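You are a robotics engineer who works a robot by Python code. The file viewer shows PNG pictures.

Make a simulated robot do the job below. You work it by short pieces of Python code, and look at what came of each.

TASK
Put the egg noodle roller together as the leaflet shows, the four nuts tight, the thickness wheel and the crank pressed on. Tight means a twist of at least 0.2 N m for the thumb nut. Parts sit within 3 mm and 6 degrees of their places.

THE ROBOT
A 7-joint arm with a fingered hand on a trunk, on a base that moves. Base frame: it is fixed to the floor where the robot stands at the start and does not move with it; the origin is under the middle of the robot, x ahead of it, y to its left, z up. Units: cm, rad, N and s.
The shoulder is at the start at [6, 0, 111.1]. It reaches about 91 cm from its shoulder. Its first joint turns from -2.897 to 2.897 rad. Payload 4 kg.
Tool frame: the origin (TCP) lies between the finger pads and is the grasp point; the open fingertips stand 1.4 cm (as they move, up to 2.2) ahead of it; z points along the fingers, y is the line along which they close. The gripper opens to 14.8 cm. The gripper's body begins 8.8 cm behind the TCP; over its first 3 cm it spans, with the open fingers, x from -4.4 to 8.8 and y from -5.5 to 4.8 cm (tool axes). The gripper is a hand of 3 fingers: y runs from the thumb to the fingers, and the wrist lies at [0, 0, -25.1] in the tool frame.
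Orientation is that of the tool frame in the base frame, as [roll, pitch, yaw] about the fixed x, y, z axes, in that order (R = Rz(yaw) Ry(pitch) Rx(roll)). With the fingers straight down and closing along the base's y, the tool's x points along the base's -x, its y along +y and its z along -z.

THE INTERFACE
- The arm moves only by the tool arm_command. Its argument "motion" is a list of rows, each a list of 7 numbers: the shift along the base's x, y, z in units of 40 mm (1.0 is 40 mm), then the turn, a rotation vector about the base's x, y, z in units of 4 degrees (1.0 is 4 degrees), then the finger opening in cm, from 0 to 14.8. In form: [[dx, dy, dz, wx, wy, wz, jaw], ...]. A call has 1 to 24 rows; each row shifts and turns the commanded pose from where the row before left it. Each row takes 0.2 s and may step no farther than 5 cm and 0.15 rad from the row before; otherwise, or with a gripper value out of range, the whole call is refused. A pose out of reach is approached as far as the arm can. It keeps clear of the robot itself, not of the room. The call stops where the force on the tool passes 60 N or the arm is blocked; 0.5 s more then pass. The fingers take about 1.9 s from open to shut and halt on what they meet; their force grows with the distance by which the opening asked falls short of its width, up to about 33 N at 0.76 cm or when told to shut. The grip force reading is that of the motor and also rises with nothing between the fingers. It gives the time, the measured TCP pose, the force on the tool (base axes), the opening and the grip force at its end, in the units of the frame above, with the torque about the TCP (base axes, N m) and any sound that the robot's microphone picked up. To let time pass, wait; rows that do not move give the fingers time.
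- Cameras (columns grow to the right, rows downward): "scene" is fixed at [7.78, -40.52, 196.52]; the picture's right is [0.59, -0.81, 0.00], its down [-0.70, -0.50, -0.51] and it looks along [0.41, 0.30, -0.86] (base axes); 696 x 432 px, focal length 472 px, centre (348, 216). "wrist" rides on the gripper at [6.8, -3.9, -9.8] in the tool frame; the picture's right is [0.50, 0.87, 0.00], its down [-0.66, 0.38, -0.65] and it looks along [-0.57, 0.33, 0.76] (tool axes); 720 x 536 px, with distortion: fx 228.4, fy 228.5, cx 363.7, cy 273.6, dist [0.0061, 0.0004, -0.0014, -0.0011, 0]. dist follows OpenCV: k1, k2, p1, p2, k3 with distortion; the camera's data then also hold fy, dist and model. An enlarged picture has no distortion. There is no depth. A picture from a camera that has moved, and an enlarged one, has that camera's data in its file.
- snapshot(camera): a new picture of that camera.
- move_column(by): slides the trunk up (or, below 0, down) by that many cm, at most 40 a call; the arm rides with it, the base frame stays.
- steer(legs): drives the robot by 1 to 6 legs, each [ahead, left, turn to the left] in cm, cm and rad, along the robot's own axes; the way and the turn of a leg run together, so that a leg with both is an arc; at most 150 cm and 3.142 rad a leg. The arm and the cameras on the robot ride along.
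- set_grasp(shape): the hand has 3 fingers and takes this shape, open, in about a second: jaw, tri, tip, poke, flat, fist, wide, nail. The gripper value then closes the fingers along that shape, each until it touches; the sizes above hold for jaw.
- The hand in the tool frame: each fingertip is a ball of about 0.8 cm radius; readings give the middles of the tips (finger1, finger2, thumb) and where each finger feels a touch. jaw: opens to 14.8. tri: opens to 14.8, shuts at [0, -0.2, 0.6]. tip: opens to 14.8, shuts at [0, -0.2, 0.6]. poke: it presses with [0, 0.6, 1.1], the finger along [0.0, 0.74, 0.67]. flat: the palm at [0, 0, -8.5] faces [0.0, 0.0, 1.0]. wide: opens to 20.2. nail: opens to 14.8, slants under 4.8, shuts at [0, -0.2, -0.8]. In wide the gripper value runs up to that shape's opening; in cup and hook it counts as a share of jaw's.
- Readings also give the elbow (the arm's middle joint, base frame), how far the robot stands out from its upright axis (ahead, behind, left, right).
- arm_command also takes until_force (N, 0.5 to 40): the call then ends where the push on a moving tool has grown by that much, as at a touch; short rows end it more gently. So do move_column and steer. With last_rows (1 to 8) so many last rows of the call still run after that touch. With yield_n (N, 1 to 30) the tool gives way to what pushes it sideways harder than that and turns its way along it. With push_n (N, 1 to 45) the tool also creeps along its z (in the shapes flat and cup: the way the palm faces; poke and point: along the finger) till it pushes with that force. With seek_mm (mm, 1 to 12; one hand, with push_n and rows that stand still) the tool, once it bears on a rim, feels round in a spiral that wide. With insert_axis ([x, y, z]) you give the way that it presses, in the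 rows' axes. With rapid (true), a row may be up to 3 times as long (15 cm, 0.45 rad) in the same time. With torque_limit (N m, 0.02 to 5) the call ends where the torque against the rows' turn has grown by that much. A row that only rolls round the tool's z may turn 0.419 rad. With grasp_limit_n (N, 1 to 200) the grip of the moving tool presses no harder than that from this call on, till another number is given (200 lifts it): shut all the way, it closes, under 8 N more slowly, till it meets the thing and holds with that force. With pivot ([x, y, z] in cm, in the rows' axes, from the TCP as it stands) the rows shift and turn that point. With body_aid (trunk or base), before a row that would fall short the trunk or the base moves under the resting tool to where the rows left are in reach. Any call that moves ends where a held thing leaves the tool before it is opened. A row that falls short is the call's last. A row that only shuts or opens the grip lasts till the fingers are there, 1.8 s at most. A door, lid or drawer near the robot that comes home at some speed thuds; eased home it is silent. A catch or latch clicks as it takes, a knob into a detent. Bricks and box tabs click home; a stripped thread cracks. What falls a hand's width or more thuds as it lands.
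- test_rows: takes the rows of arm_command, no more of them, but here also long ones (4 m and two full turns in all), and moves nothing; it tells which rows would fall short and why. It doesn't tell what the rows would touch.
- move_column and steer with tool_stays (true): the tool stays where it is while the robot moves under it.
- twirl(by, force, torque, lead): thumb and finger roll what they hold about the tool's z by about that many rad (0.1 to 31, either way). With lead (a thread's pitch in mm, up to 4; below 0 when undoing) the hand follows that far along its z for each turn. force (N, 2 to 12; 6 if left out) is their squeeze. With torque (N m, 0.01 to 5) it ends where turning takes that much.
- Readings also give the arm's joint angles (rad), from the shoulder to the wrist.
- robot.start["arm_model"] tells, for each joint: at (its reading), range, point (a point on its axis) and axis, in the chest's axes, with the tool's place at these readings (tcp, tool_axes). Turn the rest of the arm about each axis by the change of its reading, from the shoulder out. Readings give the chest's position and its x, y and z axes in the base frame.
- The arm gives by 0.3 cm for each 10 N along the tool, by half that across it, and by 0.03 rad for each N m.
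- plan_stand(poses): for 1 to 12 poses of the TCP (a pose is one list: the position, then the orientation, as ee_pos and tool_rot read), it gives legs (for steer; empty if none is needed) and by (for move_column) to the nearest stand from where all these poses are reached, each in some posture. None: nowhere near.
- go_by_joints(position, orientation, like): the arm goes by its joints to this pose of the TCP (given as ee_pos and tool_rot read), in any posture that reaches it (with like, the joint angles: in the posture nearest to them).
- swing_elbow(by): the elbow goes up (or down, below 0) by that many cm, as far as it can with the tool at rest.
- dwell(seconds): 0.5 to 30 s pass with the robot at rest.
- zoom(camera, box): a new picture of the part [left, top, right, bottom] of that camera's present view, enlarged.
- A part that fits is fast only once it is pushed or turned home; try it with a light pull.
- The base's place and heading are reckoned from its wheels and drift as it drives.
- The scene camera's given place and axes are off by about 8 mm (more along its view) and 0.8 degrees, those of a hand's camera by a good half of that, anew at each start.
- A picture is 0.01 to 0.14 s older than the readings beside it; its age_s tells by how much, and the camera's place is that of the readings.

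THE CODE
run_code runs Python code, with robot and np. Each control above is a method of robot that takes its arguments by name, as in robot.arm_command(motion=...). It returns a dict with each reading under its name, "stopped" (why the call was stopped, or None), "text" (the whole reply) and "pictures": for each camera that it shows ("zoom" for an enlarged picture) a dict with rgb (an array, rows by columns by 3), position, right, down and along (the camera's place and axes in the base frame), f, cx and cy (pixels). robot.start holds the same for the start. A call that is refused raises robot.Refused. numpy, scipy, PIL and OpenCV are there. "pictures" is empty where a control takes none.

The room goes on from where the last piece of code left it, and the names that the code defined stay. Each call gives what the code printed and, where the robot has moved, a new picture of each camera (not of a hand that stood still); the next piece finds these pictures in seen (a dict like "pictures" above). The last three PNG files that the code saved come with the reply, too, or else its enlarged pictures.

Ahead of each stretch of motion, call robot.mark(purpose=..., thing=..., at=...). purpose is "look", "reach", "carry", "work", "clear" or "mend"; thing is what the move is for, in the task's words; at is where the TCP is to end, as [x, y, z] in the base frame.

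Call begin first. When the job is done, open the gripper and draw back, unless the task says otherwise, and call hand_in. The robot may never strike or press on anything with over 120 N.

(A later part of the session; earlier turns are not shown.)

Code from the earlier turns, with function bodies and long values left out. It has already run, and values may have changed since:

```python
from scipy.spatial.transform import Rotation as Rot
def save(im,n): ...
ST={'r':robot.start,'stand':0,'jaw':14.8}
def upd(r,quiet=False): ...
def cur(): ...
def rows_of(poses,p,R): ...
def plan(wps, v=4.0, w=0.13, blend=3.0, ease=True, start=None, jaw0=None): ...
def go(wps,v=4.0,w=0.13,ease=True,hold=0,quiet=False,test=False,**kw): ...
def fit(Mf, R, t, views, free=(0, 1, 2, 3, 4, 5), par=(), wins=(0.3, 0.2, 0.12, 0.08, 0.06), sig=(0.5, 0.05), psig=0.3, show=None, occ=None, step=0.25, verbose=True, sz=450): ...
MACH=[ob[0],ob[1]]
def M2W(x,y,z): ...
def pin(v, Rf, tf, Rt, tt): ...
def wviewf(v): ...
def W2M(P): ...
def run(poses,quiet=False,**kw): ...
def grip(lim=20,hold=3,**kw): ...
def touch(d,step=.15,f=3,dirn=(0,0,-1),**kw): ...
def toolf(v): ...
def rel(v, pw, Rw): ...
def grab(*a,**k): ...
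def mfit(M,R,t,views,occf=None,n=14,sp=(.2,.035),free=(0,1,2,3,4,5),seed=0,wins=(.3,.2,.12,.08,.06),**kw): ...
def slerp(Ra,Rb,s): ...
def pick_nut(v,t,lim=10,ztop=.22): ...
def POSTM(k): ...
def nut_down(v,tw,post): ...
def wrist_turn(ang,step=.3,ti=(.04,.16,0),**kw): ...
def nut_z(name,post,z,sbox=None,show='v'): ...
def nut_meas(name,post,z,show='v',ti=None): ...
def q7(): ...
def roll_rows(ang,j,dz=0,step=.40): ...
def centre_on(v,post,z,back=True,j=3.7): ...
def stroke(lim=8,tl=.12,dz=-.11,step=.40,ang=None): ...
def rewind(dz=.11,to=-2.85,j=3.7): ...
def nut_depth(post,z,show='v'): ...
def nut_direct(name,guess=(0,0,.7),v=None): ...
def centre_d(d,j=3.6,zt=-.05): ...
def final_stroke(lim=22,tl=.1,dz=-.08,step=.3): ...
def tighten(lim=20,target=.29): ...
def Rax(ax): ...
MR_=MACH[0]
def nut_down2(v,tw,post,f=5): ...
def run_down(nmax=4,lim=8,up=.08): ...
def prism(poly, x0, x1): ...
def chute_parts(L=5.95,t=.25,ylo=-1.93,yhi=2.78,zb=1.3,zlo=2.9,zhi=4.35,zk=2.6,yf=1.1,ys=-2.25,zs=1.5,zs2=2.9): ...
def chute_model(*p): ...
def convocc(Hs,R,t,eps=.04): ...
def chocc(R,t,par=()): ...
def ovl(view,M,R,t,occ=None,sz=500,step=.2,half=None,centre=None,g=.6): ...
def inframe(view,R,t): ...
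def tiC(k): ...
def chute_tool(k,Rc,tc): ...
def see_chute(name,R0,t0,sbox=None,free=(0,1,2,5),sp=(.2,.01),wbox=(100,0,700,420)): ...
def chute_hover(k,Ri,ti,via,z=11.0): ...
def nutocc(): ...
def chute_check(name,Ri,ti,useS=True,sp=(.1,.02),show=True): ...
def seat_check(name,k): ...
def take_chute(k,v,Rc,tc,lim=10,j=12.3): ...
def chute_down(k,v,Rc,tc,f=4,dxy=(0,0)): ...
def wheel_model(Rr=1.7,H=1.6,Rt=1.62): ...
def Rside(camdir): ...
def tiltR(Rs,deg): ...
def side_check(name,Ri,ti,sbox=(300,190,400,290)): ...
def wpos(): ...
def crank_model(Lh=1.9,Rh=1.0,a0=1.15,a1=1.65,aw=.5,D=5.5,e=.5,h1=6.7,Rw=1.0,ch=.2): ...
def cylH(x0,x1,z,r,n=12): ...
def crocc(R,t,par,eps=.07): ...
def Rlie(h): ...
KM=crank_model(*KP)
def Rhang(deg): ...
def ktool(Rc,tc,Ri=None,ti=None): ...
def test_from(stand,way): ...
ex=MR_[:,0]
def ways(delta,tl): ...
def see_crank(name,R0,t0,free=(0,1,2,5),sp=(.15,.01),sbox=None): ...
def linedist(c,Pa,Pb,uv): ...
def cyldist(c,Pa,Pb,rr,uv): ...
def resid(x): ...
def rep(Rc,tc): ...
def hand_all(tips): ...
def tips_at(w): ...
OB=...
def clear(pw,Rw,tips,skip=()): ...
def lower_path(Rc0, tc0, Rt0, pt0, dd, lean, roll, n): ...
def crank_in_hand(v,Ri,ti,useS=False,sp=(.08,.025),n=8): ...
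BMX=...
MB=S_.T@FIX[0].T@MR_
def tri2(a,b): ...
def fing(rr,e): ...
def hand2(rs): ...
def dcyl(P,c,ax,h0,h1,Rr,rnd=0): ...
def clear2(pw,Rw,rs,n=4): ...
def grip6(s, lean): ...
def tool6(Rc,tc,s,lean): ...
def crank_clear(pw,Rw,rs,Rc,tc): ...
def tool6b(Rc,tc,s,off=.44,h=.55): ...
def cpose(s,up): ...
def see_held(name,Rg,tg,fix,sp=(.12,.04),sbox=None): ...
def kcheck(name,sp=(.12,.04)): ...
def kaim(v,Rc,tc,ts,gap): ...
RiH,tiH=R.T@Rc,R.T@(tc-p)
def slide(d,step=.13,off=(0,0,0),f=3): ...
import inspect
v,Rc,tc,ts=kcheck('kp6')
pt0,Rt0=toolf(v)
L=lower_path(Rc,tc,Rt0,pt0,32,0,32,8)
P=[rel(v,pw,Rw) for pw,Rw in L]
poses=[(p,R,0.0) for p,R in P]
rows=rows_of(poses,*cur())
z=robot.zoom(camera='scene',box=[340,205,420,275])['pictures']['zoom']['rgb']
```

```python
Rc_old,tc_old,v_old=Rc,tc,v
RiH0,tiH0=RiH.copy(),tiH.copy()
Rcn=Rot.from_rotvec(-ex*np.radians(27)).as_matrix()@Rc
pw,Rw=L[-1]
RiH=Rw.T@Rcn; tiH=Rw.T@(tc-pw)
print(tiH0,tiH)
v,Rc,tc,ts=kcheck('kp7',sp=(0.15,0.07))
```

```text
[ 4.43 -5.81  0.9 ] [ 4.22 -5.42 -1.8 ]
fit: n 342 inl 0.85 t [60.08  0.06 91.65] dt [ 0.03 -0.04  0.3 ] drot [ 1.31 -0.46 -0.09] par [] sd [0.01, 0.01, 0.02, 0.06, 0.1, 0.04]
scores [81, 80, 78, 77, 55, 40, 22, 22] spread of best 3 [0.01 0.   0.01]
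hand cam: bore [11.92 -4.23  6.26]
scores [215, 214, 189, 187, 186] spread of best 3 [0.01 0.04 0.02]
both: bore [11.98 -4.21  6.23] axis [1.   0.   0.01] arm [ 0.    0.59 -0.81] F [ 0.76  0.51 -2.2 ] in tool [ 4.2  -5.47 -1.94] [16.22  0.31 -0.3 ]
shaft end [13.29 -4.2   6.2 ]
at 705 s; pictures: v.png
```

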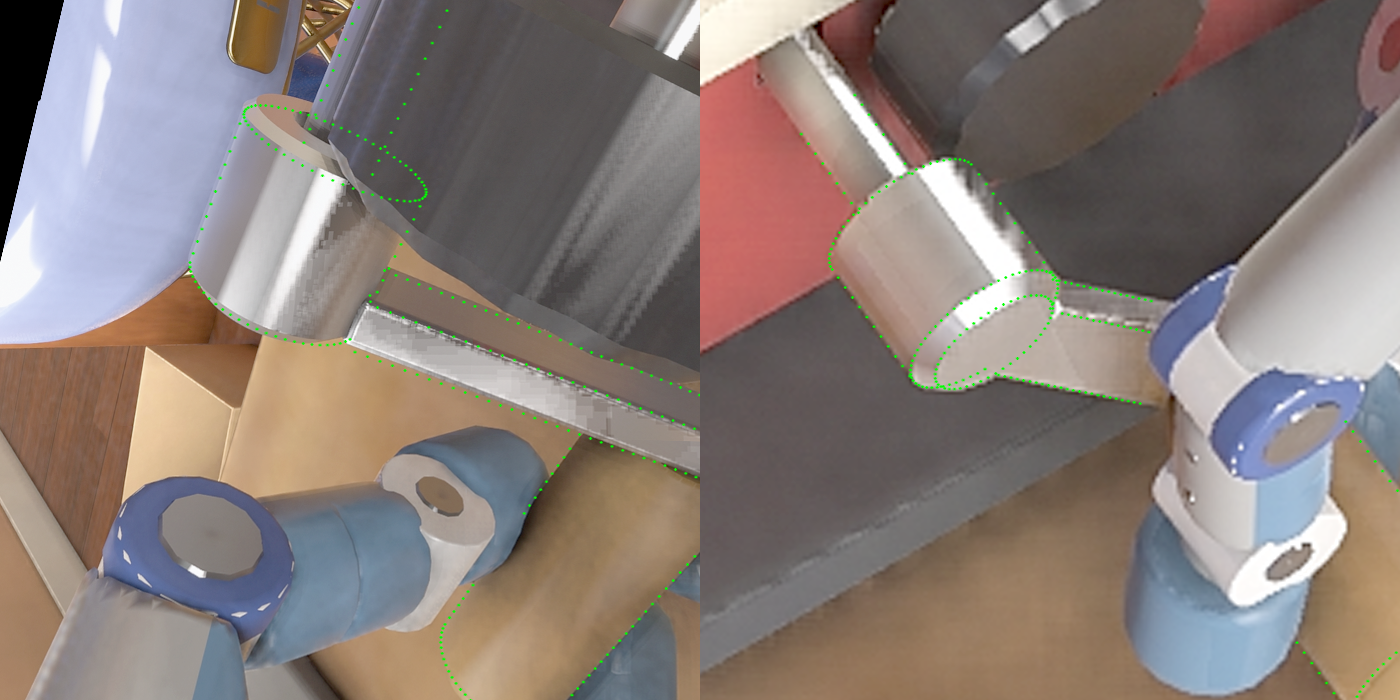

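```python
pt0,Rt0=toolf(v)
print(W2M(pt0))
Rh=Rhang(90); th=M2W(11.98,-4.13,6.22)
print(MR_.T@(-Rh[:,2]))
def way(cd,tilt=8):
    Rg=tiltR(Rside(MR_@np.array(cd)),tilt)
    pg=M2W(13.7,-4.13,6.22)-0.6*(Rg[:,2]-(-ex))+np.array([0,0,0])
    p1=pt0-0.4*Rt0[:,1]
    p2=p1-3.5*Rt0[:,2]+0.6*ex
    p3=M2W(19.5,-0.5,9.5); R3=slerp(Rt0,Rg,0.35)
    p4=M2W(20.0,-3.6,9.0); R4=slerp(Rt0,Rg,0.8)
    p5=pg+3.0*ex+np.array([0,0,0.2])
    return [(p1,Rt0,3.7),(p2,Rt0,4.0),(p3,R3,4.0),(p4,R4,4.0),(p5,Rg,3.6),(pg,Rg,3.4)],Rg,pg
for cd in ([0,.866,.5],[0,-.866,.5]):
    W,Rg,pg=way(cd)
    print('---',cd,np.round(MR_.T@Rg,2),W2M(pg),np.degrees(Rot.from_matrix(Rg@Rt0.T).magnitude()))
    for pw,Rw,j in W:
        r_=0.7+0.52*j
        print(np.round(W2M(pw),2),clear2(pw,Rw,[r_]*3),crank_clear(pw,Rw,[r_]*3,Rh,th))
    WB=[(*rel(v,pw,Rw),j) for pw,Rw,j in W]
    go(WB,test=True)
```

```text
[16.23 -1.06  1.41]
[ 0.  0. -1.]
--- [0, 0.866, 0.5] [[-0.    0.14 -0.99]
 [ 1.    0.   -0.  ]
 [ 0.   -0.99 -0.14]] [13.69 -4.13  6.3 ] 98.5485326356468
[16.23 -1.38  1.65] {'base': 0.47, 'table': 0.98, 'side': 1.2, 'cut': 1.34} {'hub': 1.33, 'handle': 0.15, 'arm': 1.46}
[16.79  0.76  4.42] {'cut': 1.56, 'side': 1.7, 'barF': 2.05, 'nutF': 2.09} {'hub': 2.41, 'handle': 3.53, 'arm': 2.67}
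[19.5 -0.5  9.5] {'wheel': 5.23, 'shaft': 5.93, 'cut': 6.96, 'side': 7.16} {'hub': 5.14, 'handle': 6.39, 'arm': 5.57}
[20.  -3.6  9. ] {'shaft': 5.61, 'wheel': 6.53, 'table': 7.71, 'nutN': 8.53} {'hub': 4.86, 'handle': 5.24, 'arm': 5.14}
[16.69 -4.13  6.5 ] {'shaft': 2.57, 'wheel': 3.75, 'table': 5.02, 'side': 5.47} {'hub': 1.77, 'handle': 3.04, 'arm': 2.19}
[13.69 -4.13  6.3 ] {'wheel': 0.75, 'shaft': 1.22, 'side': 2.47, 'barN': 2.71} {'hub': 0.62, 'handle': 2.93, 'arm': 0.79}
19 every row is in reach
fingertips at the last pose, as now bent (base frame): [[52.9, -10.9, 97.0], [51.0, -10.1, 97.0], [52.0, -10.1, 99.5]]
--- [0, -0.866, 0.5] [[-0.12 -0.07 -0.99]
 [-0.5   0.87 -0.  ]
 [ 0.86  0.5  -0.14]] [13.69 -4.13  6.3 ] 101.80194761162815
[16.23 -1.38  1.65] {'base': 0.47, 'table': 0.98, 'side': 1.2, 'cut': 1.34} {'hub': 1.33, 'handle': 0.15, 'arm': 1.46}
[16.79  0.76  4.42] {'cut': 1.56, 'side': 1.7, 'barF': 2.05, 'nutF': 2.09} {'hub': 2.41, 'handle': 3.53, 'arm': 2.67}
[19.5 -0.5  9.5] {'wheel': 4.87, 'shaft': 5.64, 'side': 6.68, 'cut': 6.85} {'hub': 4.86, 'handle': 6.9, 'arm': 5.38}
[20.  -3.6  9. ] {'shaft': 6.0, 'wheel': 6.66, 'table': 7.72, 'nutN': 8.29} {'hub': 5.21, 'handle': 5.24, 'arm': 5.82}
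[16.69 -4.13  6.5 ] {'shaft': 2.57, 'wheel': 3.75, 'table': 5.02, 'side': 5.47} {'hub': 1.77, 'handle': 3.04, 'arm': 2.19}
[13.69 -4.13  6.3 ] {'wheel': 0.75, 'shaft': 1.22, 'side': 2.47, 'barN': 2.71} {'hub': 0.62, 'handle': 2.93, 'arm': 0.79}
19 every row is in reach
fingertips at the last pose, as now bent (base frame): [[52.3, -10.2, 99.3], [53.2, -10.9, 97.5], [50.7, -9.9, 97.1]]
at 705 s; pictures: scene, wrist
```

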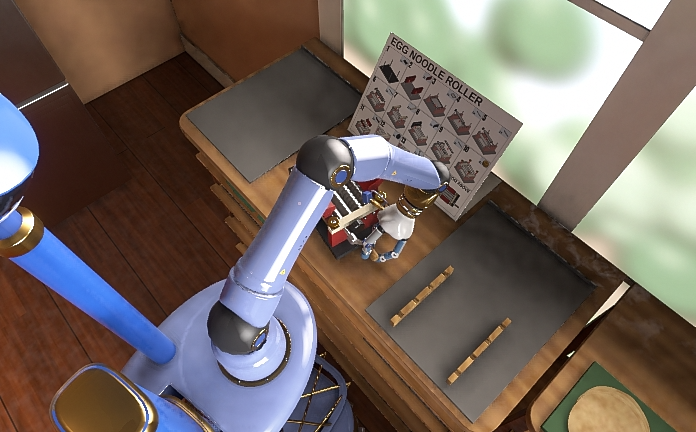

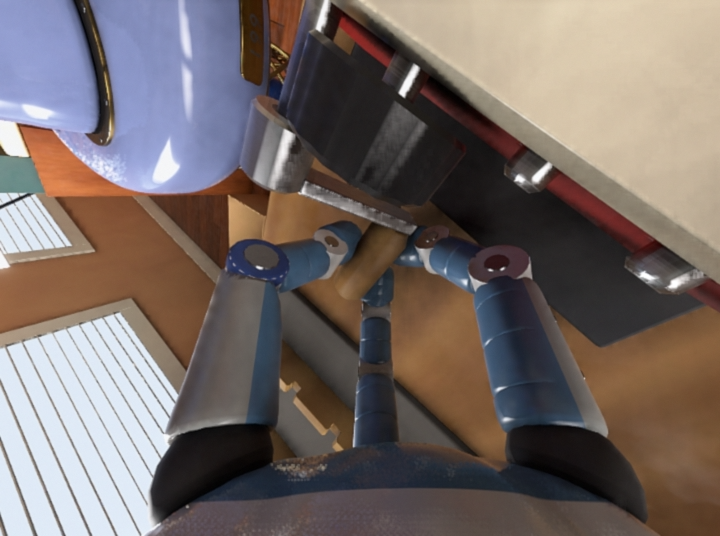

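```python
W,Rg,pg=way([0,.866,.5])
WB=[(*rel(v,pw,Rw),j) for pw,Rw,j in W]
p0,R0=cur()
poses=[(p0+(WB[0][0]-p0)*s,R0,j) for s,j in ((0,2.3),(0.25,2.65),(0.5,3.0),(0.75,3.35),(1,3.7),(1,3.7))]
robot.mark(purpose='clear',thing='crank',at=[float(x) for x in WB[0][0]])
r=run(poses)
print(ST['r']['stopped'],ST['r']['force'],ST['r']['fingertips'],ST['r']['touch'])
z=robot.zoom(camera='scene',box=[340,205,420,275])['pictures']['zoom']['rgb']; save(z,'z')
```

```text
t=707.0 p [53.58, -14.02, 93.26] psi -20.8 tilt 37.9 F [0.4, 0.7, 0.2] T [-0.02, 0.01, -0.02] w 3.63 g 0.2 
    joints allow a turn about the tool's z of: [3.665, -4.014]
Traceback (most recent call last):
  File "code221", line 7, in <module>
    print(ST['r']['stopped'],ST['r']['force'],ST['r']['fingertips'],ST['r']['touch'])
                                                                    ~~~~~~~^^^^^^^^^
KeyError: 'touch'
at 707 s; pictures: scene, wrist
```

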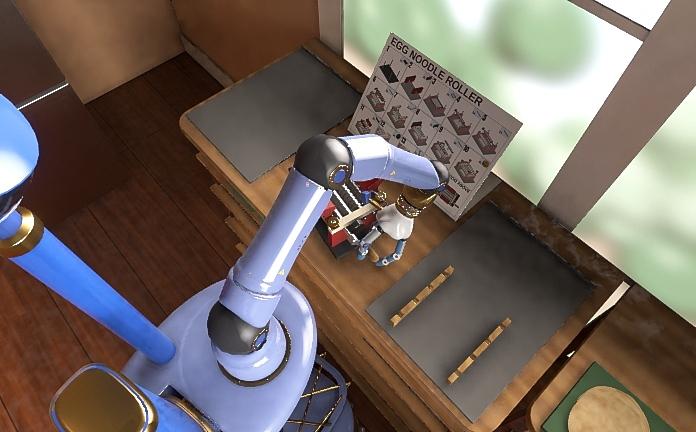

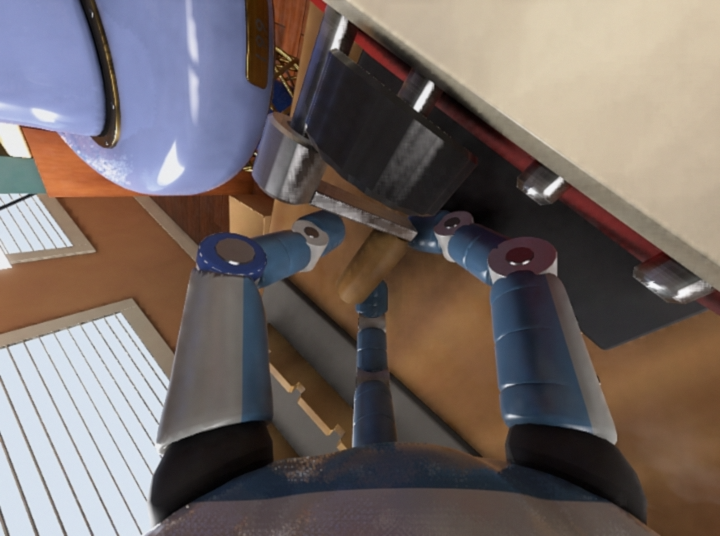

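```python
print(ST['r']['text'])
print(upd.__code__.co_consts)
pw,Rw=W[0][:2]
RiH=Rw.T@Rc; tiH=Rw.T@(tc-pw)
Rc_b,tc_b=Rc,tc
v,Rc,tc,ts=kcheck('kp8',sp=(0.15,0.07))
z=robot.zoom(camera='scene',box=[340,205,420,275])['pictures']['zoom']['rgb']; save(z,'z')
z=robot.zoom(camera='wrist',box=[230,80,490,330])['pictures']['zoom']['rgb']; save(z,'z2')
```

```text
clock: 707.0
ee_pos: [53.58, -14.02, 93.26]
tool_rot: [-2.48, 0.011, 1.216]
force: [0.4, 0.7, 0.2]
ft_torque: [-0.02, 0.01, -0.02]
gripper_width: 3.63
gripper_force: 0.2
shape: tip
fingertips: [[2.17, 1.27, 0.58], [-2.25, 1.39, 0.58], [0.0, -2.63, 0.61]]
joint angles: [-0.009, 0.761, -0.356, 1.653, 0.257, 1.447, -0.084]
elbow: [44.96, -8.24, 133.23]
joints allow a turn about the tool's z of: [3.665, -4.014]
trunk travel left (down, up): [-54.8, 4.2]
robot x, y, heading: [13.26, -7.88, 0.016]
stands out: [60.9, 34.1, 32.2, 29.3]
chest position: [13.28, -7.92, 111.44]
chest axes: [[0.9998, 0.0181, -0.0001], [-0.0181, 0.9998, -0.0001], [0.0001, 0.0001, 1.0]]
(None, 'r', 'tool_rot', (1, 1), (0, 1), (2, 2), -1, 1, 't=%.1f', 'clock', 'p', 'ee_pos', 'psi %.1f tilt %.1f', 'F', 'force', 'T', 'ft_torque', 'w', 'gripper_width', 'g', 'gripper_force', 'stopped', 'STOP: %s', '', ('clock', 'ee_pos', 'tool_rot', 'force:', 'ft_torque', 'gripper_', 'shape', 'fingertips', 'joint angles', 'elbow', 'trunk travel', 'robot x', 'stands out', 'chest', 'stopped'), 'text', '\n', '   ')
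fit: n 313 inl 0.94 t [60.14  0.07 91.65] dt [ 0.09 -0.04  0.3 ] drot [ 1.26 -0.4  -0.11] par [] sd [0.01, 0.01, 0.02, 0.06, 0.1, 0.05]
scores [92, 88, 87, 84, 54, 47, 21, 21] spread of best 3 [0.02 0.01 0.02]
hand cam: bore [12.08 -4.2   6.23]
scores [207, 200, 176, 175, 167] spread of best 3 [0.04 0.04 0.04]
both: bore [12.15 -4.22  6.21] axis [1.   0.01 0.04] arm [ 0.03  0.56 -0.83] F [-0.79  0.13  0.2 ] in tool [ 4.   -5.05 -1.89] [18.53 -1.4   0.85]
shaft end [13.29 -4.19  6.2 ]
at 707 s; pictures: v.png, z.png, z2.png
```

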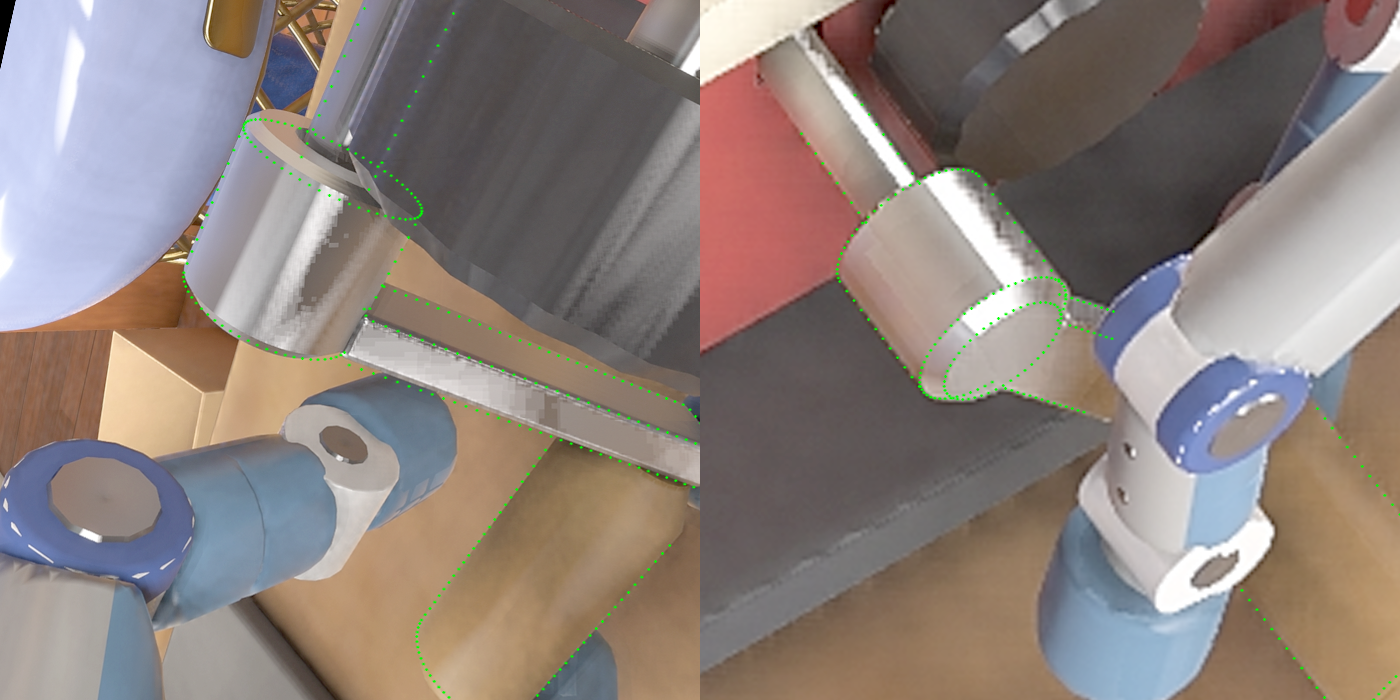

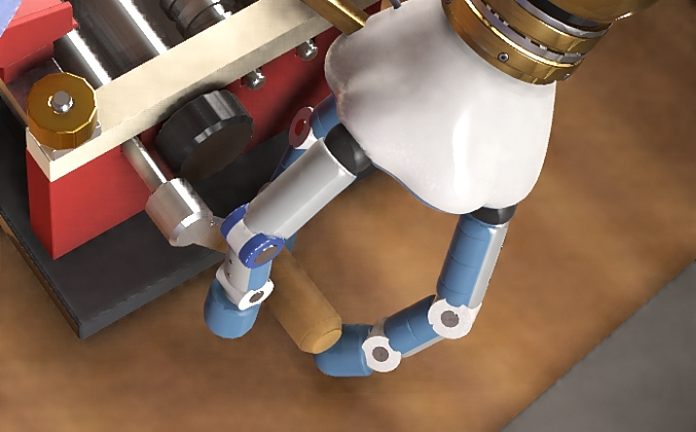

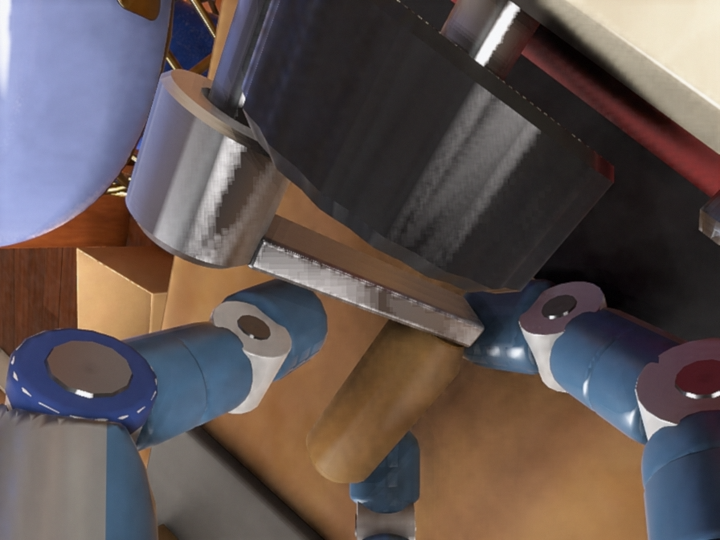

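```python
pt1,Rt1=toolf(v)
pw=pt1+0.5*Rt1[:,1]+0.15*np.array([0,0,1.0])
print(W2M(pw),clear2(pw,Rt1,[2.62]*3))
pb,Rb=rel(v,pw,Rt1)
p0,R0=cur()
poses=[(p0+(pb-p0)*s,R0,3.7) for s in (0.35,0.7,1,1,1)]
robot.mark(purpose='clear',thing='crank',at=[float(x) for x in pb])
r=run(poses)
print(ST['r']['fingertips'])
z=robot.zoom(camera='scene',box=[340,205,420,275])['pictures']['zoom']['rgb']; save(z,'z')
z=robot.zoom(camera='wrist',box=[230,80,490,330])['pictures']['zoom']['rgb']; save(z,'z2')
```

```text
[16.2  -0.98  1.52] {'base': 0.37, 'table': 0.85, 'side': 1.17, 'cut': 1.36}
t=708.3 p [54.0, -14.26, 93.13] psi -20.7 tilt 37.9 F [-0.6, -0.2, 1.4] T [0.04, -0.03, 0.02] w 3.63 g 0.1 
    mean force: [-0.05, -0.11, 0.75]
    touch: [[3.76, 2.53, -0.18], -, -]
    joints allow a turn about the tool's z of: [3.665, -4.014]
[[2.27, 1.33, 0.58], [-2.25, 1.39, 0.58], [0.0, -2.63, 0.61]]
at 708 s; pictures: scene, wrist, z.png, z2.png
```

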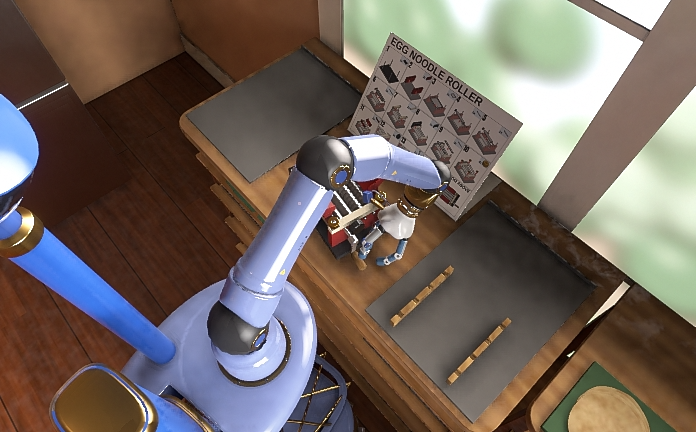

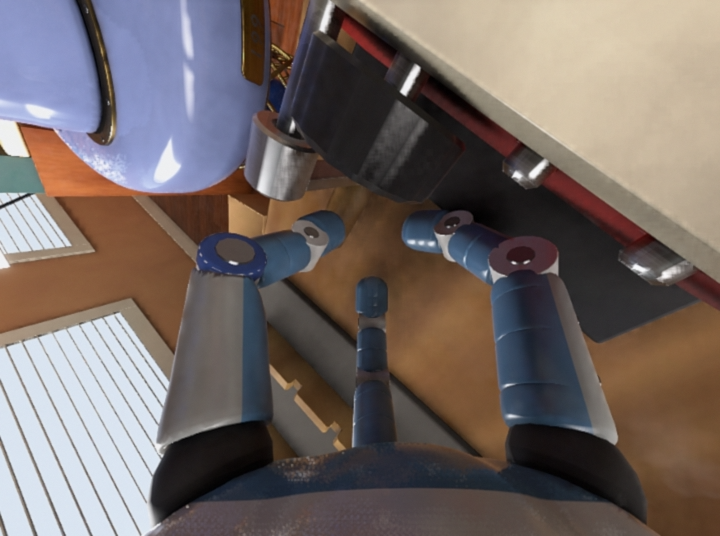

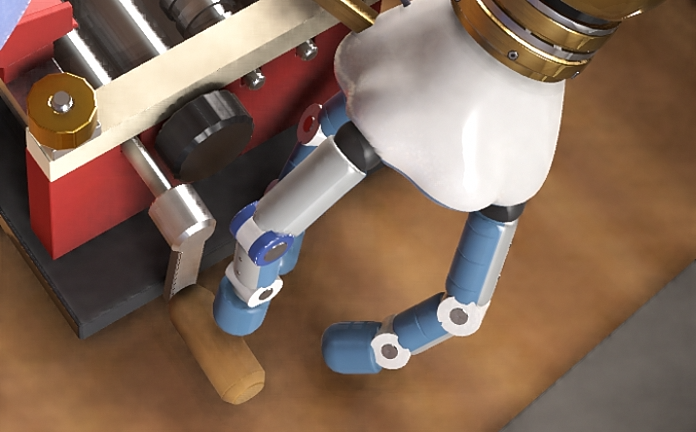

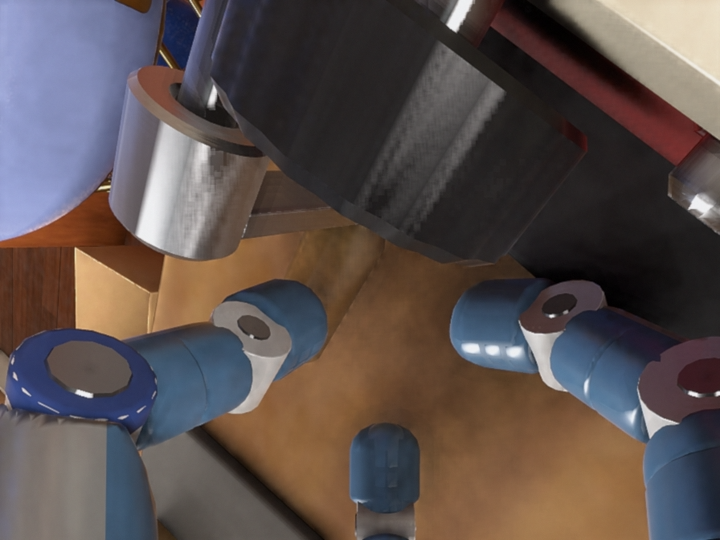

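```python
pw,Rw=pw,Rt1
Rg0=Rot.from_rotvec(MR_[:,1]*np.radians(6)).as_matrix()@Rhang(95); tg0=M2W(12.3,-4.15,6.25)
RiH=Rw.T@Rg0; tiH=Rw.T@(tg0-pw)
v,Rc,tc,ts=kcheck('kp9',sp=(0.15,0.08))
print(W2M(tc),MR_.T@Rc[:,0],W2M(tc+1.9*Rc[:,0]),W2M(tc+Rc@np.array([6.7,0,-5.39])))
```

```text
fit: n 308 inl 0.93 t [60.13  0.06 91.73] dt [ 0.09 -0.04  0.39] drot [ 1.53 -0.01 -0.04] par [] sd [0.01, 0.01, 0.03, 0.1, 0.2, 0.04]
scores [68, 67, 67, 63, 60, 58, 50, 49] spread of best 3 [0. 0. 0.]
hand cam: bore [12.29 -4.2   6.15]
scores [183, 183, 182, 182, 179] spread of best 3 [0.02 0.   0.01]
both: bore [12.31 -4.23  6.12] axis [ 1.   -0.01 -0.07] arm [-0.07 -0.03 -1.  ] F [ 0.4 -0.5  1.4] in tool [ 3.88 -5.44 -1.78] [54.23  2.9  -3.77]
shaft end [13.28 -4.19  6.19]
[12.31 -4.23  6.12] [ 1.   -0.01 -0.07] [14.21 -4.26  6.  ] [18.64 -4.47  0.31]
at 708 s; pictures: v.png
```

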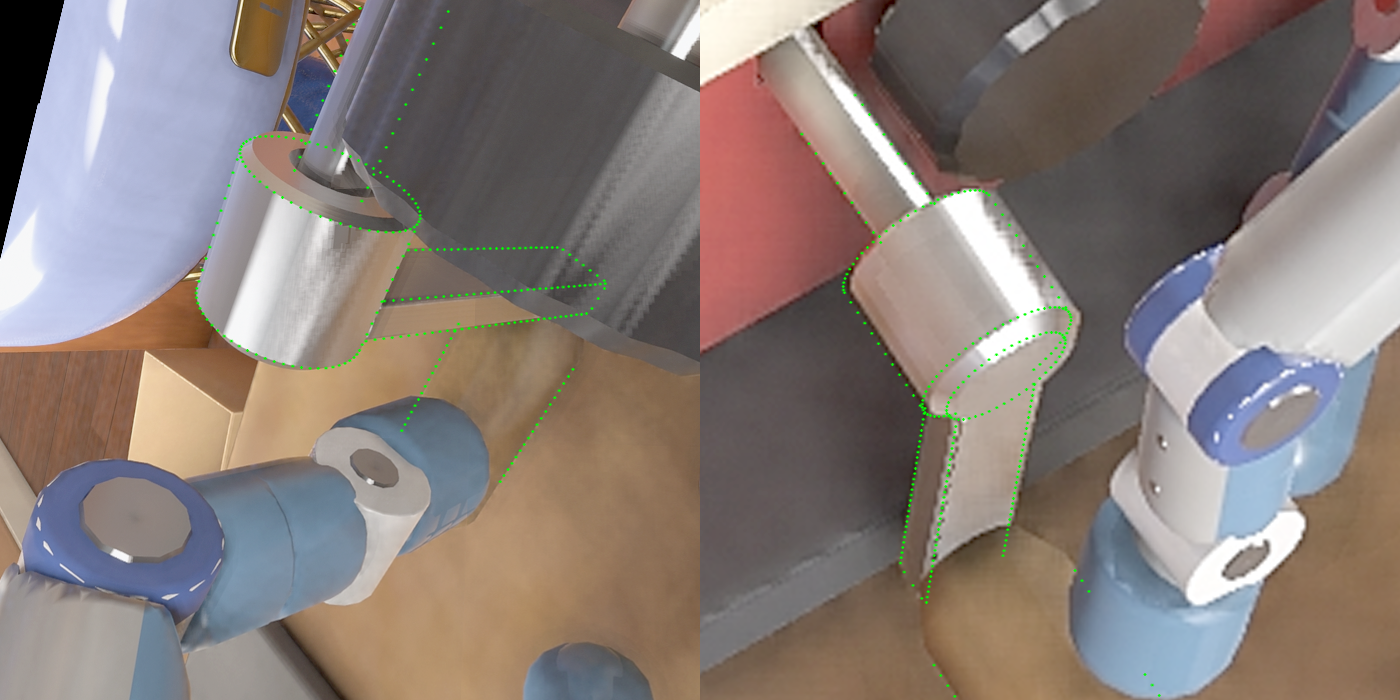

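```python
pt0,Rt0=toolf(v)
Rg=tiltR(Rside(MR_@np.array([0,.866,.5])),8)
hubc=tc+1.0*Rc[:,0]
pg=hubc-0.6*Rg[:,2]
print(W2M(pg))
W=[(pt0-3.2*Rt0[:,2]+0.7*ex,Rt0,3.7),
   (M2W(18.6,-0.6,6.6),slerp(Rt0,Rg,0.35),3.7),
   (M2W(18.3,-3.2,7.0),slerp(Rt0,Rg,0.78),3.7),
   (pg-2.4*Rg[:,2],Rg,3.7)]
WB=[(*rel(v,pw,Rw),j) for pw,Rw,j in W]
PL=plan(WB,v=2.5,w=0.11)
print(len(PL),len(PL[0]))
pb0,Rb0=cur()
for q in PL:
    pw=pt0+ (Rt0@Rb0.T)@(q[0]-pb0); Rw=Rt0@Rb0.T@q[1]
    print(np.round(W2M(pw),1),clear2(pw,Rw,[2.62]*3,n=2),crank_clear(pw,Rw,[2.62]*3,Rc,tc))
go(WB,v=2.5,w=0.11,test=True)
```

```text
[13.9  -4.24  6.14]
3 18
Traceback (most recent call last):
  File "code225", line 15, in <module>
    pw=pt0+ (Rt0@Rb0.T)@(q[0]-pb0); Rw=Rt0@Rb0.T@q[1]
                         ~~~~^~~~
ValueError: setting an array element with a sequence. The requested array has an inhomogeneous shape after 1 dimensions. The detected shape was (3,) + inhomogeneous part.
at 708 s; pictures: none, as the robot has not moved
```

```python
print([type(x) for x in PL],[len(x) if hasattr(x,'__len__') else x for x in PL])
for q in PL[0]:
    pw=pt0+ (Rt0@Rb0.T)@(q[0]-pb0); Rw=Rt0@Rb0.T@q[1]
    print(np.round(W2M(pw),1),clear2(pw,Rw,[2.62]*3,n=2),crank_clear(pw,Rw,[2.62]*3,Rc,tc))
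go(WB,v=2.5,w=0.11,test=True)
```

```text
[<class 'list'>, <class 'numpy.ndarray'>, <class 'numpy.ndarray'>] [18, 3, 3]
[16.5 -0.2  2.4] {'base': 1.24, 'cut': 1.39} {'hub': 1.51, 'handle': 1.73, 'arm': 1.76}
[17.   0.9  4.1] {'cut': 1.93, 'side': 2.05} {'hub': 2.42, 'handle': 3.79, 'arm': 2.74}
[17.3  0.6  4.6] {'cut': 2.8, 'side': 2.92} {'hub': 2.4, 'handle': 4.19, 'arm': 2.69}
[17.6  0.3  5.1] {'wheel': 3.36, 'shaft': 3.43} {'hub': 2.42, 'handle': 4.26, 'arm': 2.71}
[17.9  0.   5.5] {'shaft': 3.54, 'wheel': 3.55} {'hub': 2.54, 'handle': 4.13, 'arm': 2.86}
[18.2 -0.3  6. ] {'shaft': 3.73, 'wheel': 3.79} {'hub': 2.74, 'handle': 4.08, 'arm': 3.12}
[18.5 -0.6  6.5] {'shaft': 4.01, 'wheel': 4.1} {'hub': 3.03, 'handle': 4.12, 'arm': 3.47}
[18.5 -0.9  6.7] {'shaft': 4.01, 'wheel': 4.22} {'hub': 3.03, 'handle': 3.89, 'arm': 3.53}
[18.5 -1.3  6.7] {'shaft': 3.91, 'wheel': 4.27} {'hub': 2.93, 'handle': 3.57, 'arm': 3.47}
[18.5 -1.7  6.8] {'shaft': 3.83, 'wheel': 4.33} {'hub': 2.86, 'handle': 3.33, 'arm': 3.45}
[18.4 -2.1  6.8] {'shaft': 3.79, 'wheel': 4.43} {'hub': 2.82, 'handle': 3.16, 'arm': 3.45}
[18.4 -2.5  6.9] {'shaft': 3.78, 'wheel': 4.53} {'hub': 2.81, 'handle': 3.09, 'arm': 3.49}
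[18.3 -2.9  6.9] {'shaft': 3.79, 'wheel': 4.64} {'hub': 2.83, 'handle': 3.12, 'arm': 3.46}
[18.3 -3.3  7. ] {'shaft': 3.83, 'wheel': 4.75} {'hub': 2.87, 'handle': 3.23, 'arm': 3.33}
[17.7 -3.6  6.8] {'shaft': 3.36, 'wheel': 4.36} {'hub': 2.43, 'handle': 3.16, 'arm': 2.87}
[17.1 -3.9  6.7] {'shaft': 2.9, 'wheel': 3.94} {'hub': 1.99, 'handle': 3.14, 'arm': 2.39}
[16.5 -4.2  6.5] {'shaft': 2.46, 'wheel': 3.52} {'hub': 1.6, 'handle': 3.15, 'arm': 1.87}
[16.2 -4.3  6.4] {'shaft': 2.26, 'wheel': 3.31} {'hub': 1.38, 'handle': 3.17, 'arm': 1.65}
18 every row is in reach
fingertips at the last pose, as now bent (base frame): [[53.1, -13.5, 96.8], [48.8, -11.9, 96.6], [51.1, -12.2, 100.6]]
at 708 s; pictures: scene, wrist
```

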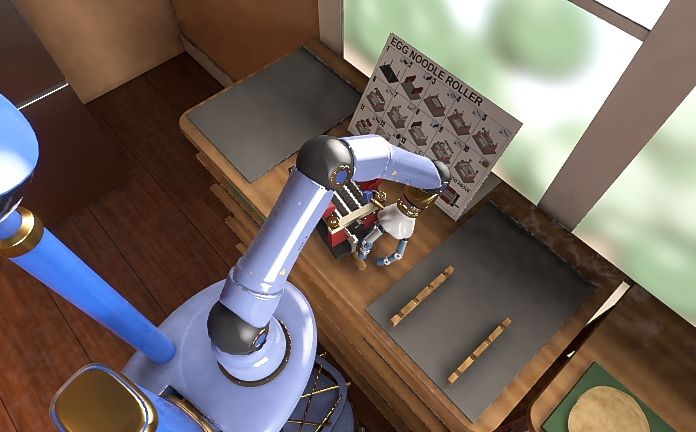

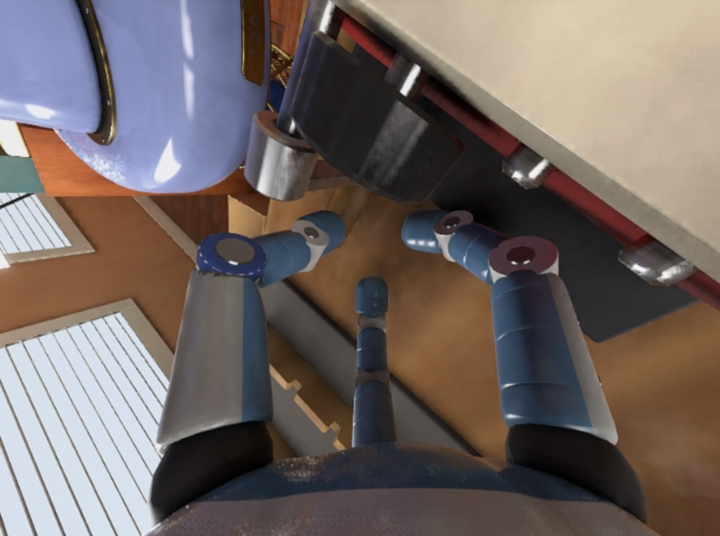

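```python
robot.mark(purpose='reach',thing='crank',at=[float(x) for x in rel(v,pg,Rg)[0]])
r=go(WB,v=2.5,w=0.11)
print(ST['r']['joint angles'],ST['r']['elbow'])
pw,Rw=W[-1][:2]
RiH=Rw.T@Rc; tiH=Rw.T@(tc-pw)
v9,Rc9,tc9=v,Rc,tc
v=grab('kp10')
z=robot.zoom(camera='scene',box=[330,200,430,290])['pictures']['zoom']['rgb']; save(z,'z')
z=robot.zoom(camera='wrist',box=[250,130,480,340])['pictures']['zoom']['rgb']; save(z,'z2')
```

```text
t=712.3 p [50.75, -12.95, 98.12] psi -108.1 tilt 82.8 F [-0.3, 1.6, -0.8] T [0.01, -0.01, -0.03] w 3.69 g 0.1 
    joints allow a turn about the tool's z of: [2.967, -4.887]
[0.618, 0.829, -0.332, 2.155, 1.131, 1.744, 0.052] [41.09, -24.07, 131.5]
at 712 s; pictures: scene, wrist, v.png, z.png, z2.png
```

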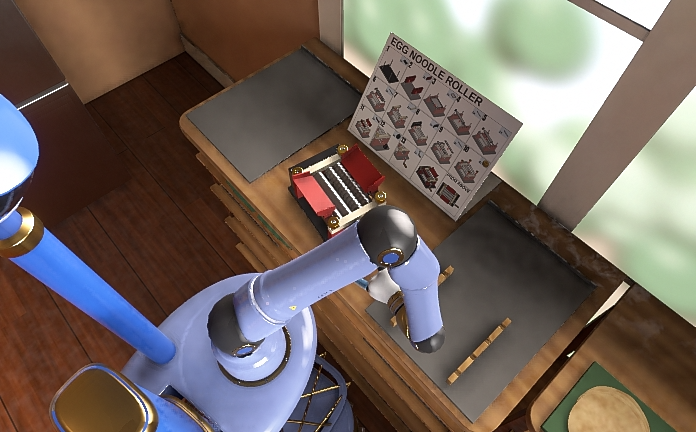

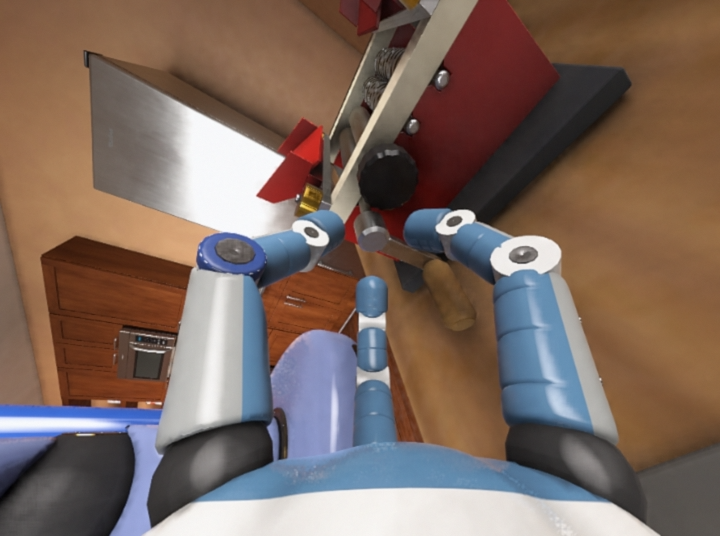

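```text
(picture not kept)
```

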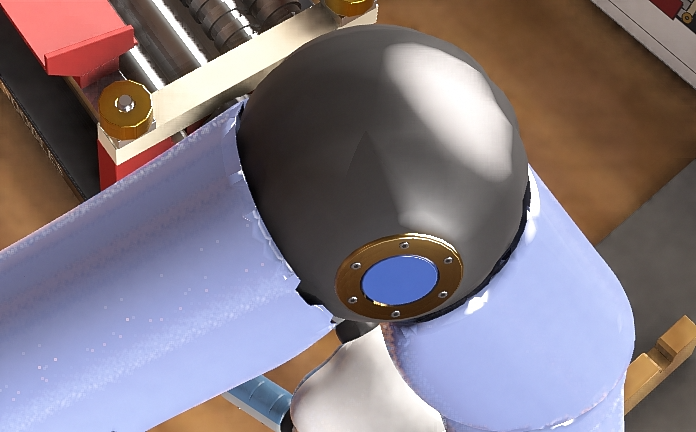

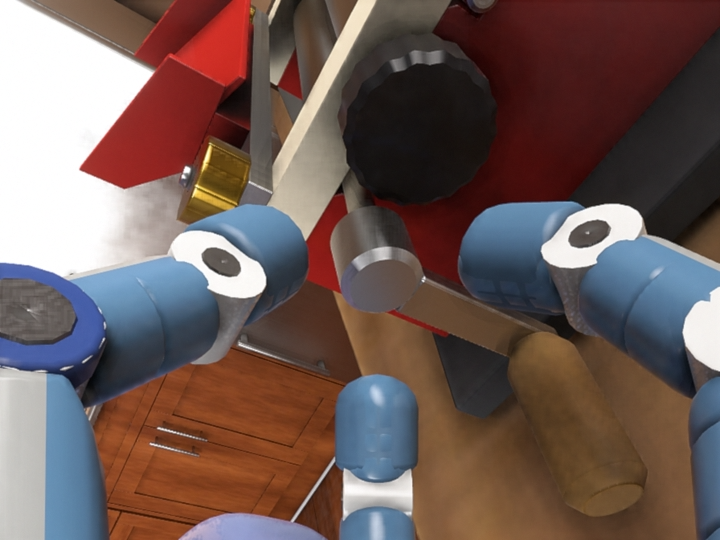

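```python
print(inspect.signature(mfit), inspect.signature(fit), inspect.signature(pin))
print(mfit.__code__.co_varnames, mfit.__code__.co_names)
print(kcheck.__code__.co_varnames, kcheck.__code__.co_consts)
pt0,Rt0=toolf(v); print(W2M(pt0), MR_.T@Rt0)
vw=wviewf(v)
save(np.hstack([ovl(vw,KM,Rc9,tc9,sz=700,half=5),ovl(vw,BMX,MR_,MACH[1],sz=700,half=14)]),'v')
```

```text
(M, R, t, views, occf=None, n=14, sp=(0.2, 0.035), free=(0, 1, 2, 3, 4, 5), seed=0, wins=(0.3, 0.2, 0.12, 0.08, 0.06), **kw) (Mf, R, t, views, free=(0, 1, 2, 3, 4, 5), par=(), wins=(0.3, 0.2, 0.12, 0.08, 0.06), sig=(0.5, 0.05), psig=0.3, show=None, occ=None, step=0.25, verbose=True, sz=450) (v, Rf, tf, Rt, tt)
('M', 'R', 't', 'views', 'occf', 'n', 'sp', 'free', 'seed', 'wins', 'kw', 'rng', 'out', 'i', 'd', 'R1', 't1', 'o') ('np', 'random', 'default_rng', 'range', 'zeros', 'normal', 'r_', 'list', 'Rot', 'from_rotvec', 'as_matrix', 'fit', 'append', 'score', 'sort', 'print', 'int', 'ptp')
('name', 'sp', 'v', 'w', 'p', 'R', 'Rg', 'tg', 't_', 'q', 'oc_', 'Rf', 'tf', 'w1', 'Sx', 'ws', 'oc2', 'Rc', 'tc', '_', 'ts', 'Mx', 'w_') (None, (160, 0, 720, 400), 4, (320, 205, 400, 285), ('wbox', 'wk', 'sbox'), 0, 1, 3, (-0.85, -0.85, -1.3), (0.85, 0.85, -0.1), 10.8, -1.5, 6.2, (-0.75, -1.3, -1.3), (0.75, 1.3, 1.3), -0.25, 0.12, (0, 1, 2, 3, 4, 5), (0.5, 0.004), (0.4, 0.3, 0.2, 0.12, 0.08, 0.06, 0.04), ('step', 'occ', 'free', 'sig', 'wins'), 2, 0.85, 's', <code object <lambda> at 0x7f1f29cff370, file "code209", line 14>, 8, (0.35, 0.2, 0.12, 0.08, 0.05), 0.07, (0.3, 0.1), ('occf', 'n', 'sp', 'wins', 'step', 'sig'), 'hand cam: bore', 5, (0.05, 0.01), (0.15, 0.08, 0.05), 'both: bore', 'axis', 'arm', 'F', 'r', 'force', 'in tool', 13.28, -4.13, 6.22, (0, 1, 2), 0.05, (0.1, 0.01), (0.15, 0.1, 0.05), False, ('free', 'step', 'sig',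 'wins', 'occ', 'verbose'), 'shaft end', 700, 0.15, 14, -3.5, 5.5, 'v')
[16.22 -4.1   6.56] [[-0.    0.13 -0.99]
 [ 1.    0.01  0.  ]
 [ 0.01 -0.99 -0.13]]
at 712 s; pictures: v.png
```

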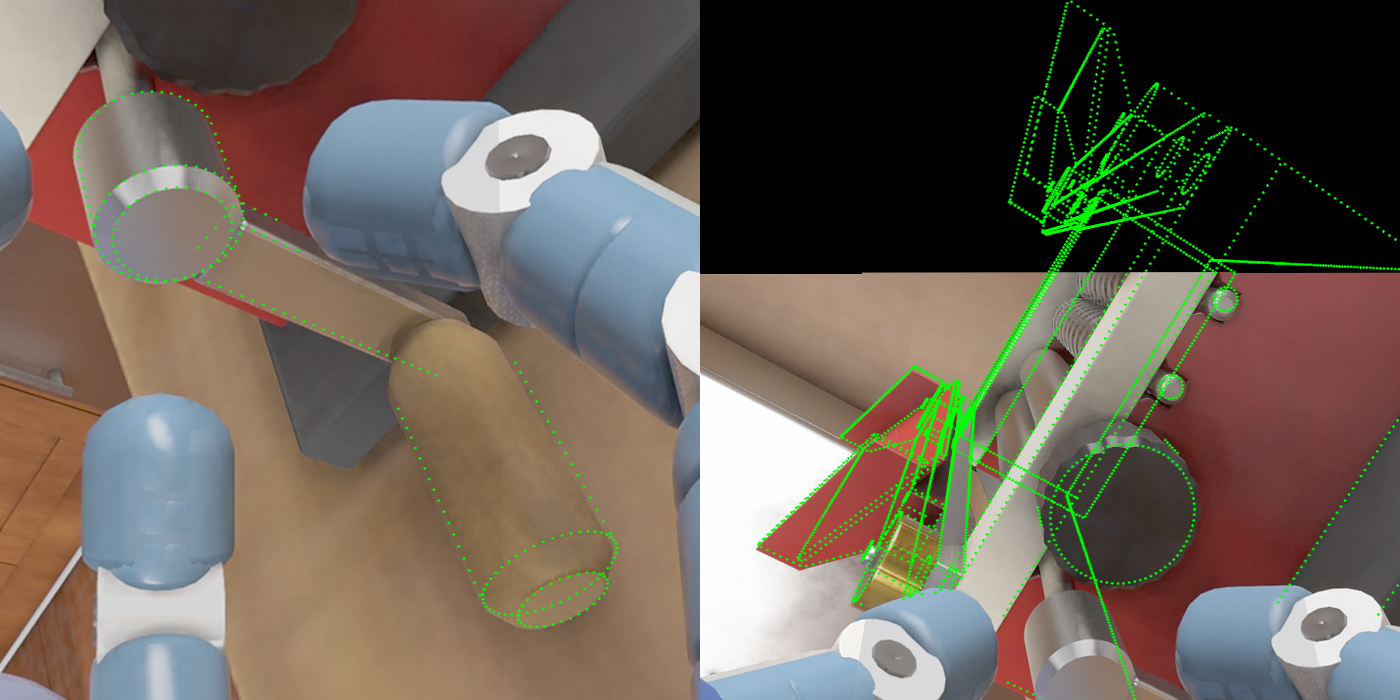

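```python
pg=M2W(13.45,-4.2,6.19)-0.6*Rt0[:,2]
print(W2M(pg),clear2(pg,Rt0,[2.3]*3),crank_clear(pg,Rt0,[2.3]*3,Rc9,tc9))
pb,Rb=rel(v,pg,Rt0)
p0,R0=cur()
poses=[(p0+(pb-p0)*s,R0,j) for s,j in ((0.3,3.6),(0.6,3.45),(0.85,3.3),(1,3.15))]
robot.mark(purpose='reach',thing='crank',at=[float(x) for x in pb])
r=run(poses)
F0=np.array(ST['r']['force'])
if np.linalg.norm(F0)<4 and 'touch' not in ST['r']:
    grip(24,3)
print(ST['r']['fingertips'],MB.T@np.array(ST['r']['force']))
z=robot.zoom(camera='wrist',box=[250,130,480,340])['pictures']['zoom']['rgb']; save(z,'z2')
```

```text
[14.05 -4.2   6.27] {'shaft': 1.03, 'wheel': 1.07, 'side': 2.85, 'barN': 3.06} {'hub': 0.36, 'handle': 2.97, 'arm': 0.56}
t=713.5 p [51.47, -10.97, 97.67] psi -108.1 tilt 82.7 F [-0.2, -0.1, -0.7] T [0.0, 0.01, 0.01] w 3.12 g 0.0 
    joints allow a turn about the tool's z of: [2.967, -4.887]
t=715.6 p [51.47, -10.95, 97.68] psi -106.7 tilt 82.7 F [0.2, 1.2, 1.5] T [0.04, 0.02, 0.02] w 1.47 g 16.7 
    mean force: [-0.41, 0.32, 1.16]
    touch: [[0.82, 0.41, 0.46], [-0.8, 0.39, 0.47], [-0.04, -1.1, 0.57]]
    joints allow a turn about the tool's z of: [2.967, -4.887]
tips [[1.24, 0.62, 0.56], [-1.23, 0.78, 0.59], [-0.03, -1.55, 0.57]]
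[[1.24, 0.62, 0.56], [-1.23, 0.78, 0.59], [-0.03, -1.55, 0.57]] [-1.19 -0.23  1.5 ]
at 716 s; pictures: scene, wrist, z2.png
```

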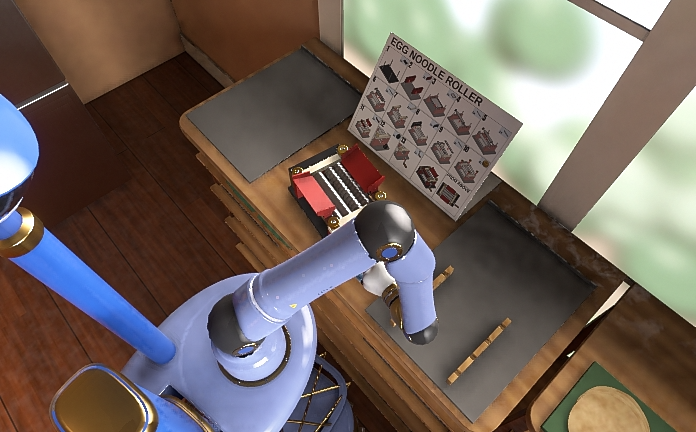

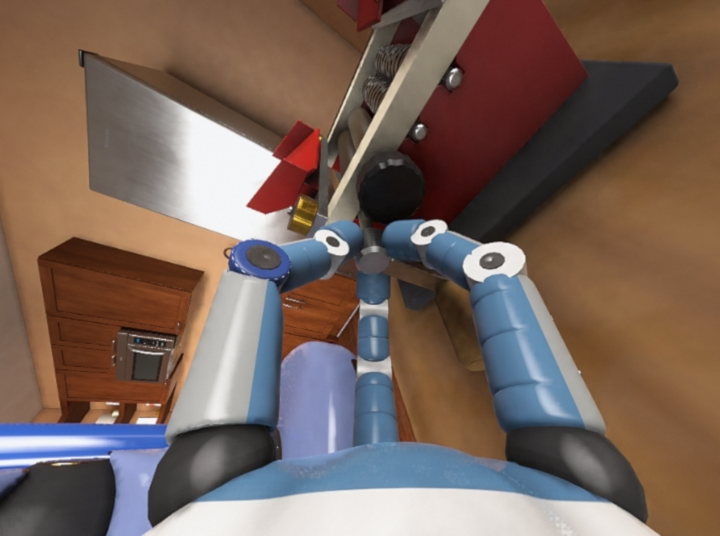

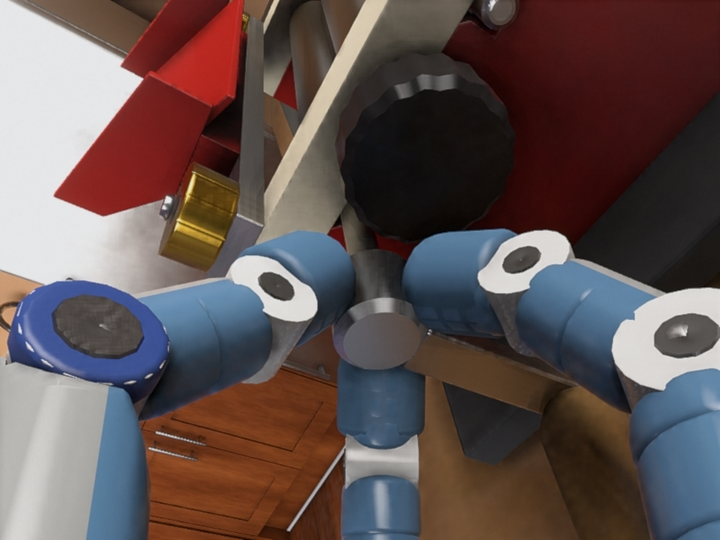

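```python
p0,R0=cur(); pgrip=p0.copy()
robot.mark(purpose='work',thing='crank',at=[float(x) for x in p0-0.6*MB[:,0]])
r=touch(1.2,.08,14,dirn=-MB[:,0])
print(ST['r']['text'])
print('moved',MB.T@(cur()[0]-pgrip),'F',MB.T@np.array(ST['r']['force']))
z=robot.zoom(camera='wrist',box=[250,130,480,340])['pictures']['zoom']['rgb']; save(z,'z2')
```

```text
t=718.7 p [51.82, -10.4, 97.85] psi -107.6 tilt 82.7 F [-3.4, -9.7, 1.9] T [0.08, -0.03, 0.04] w 1.53 g 23.9 
    touch: [[0.82, 0.39, 0.49], [-0.82, 0.5, 0.48], [-0.07, -1.01, 0.6]]
    joints allow a turn about the tool's z of: [2.967, -3.142]
    heard: snap
clock: 718.7
ee_pos: [51.82, -10.4, 97.85]
tool_rot: [-1.699, -0.007, -0.362]
force: [-3.4, -9.7, 1.9]
ft_torque: [0.08, -0.03, 0.04]
gripper_width: 1.53
gripper_force: 23.9
shape: tip
fingertips: [[1.2, 0.71, 0.48], [-1.23, 0.78, 0.59], [0.04, -1.48, 0.52]]
touch: [[0.82, 0.39, 0.49], [-0.82, 0.5, 0.48], [-0.07, -1.01, 0.6]]
joint angles: [0.572, 0.817, -0.295, 2.203, 1.19, 1.696, 0.045]
elbow: [41.51, -22.94, 131.9]
joints allow a turn about the tool's z of: [2.967, -3.142]
trunk travel left (down, up): [-54.8, 4.2]
robot x, y, heading: [13.25, -7.89, 0.016]
stands out: [43.0, 34.1, 32.0, 31.5]
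chest position: [13.19, -8.07, 111.38]
chest axes: [[0.9998, 0.0177, 0.0004], [-0.0177, 0.9998, 0.0011], [-0.0003, -0.0011, 1.0]]
heard: snap
moved [-0.64  0.14  0.17] F [10.29  0.14  1.85]
at 719 s; pictures: scene, wrist, z2.png
```

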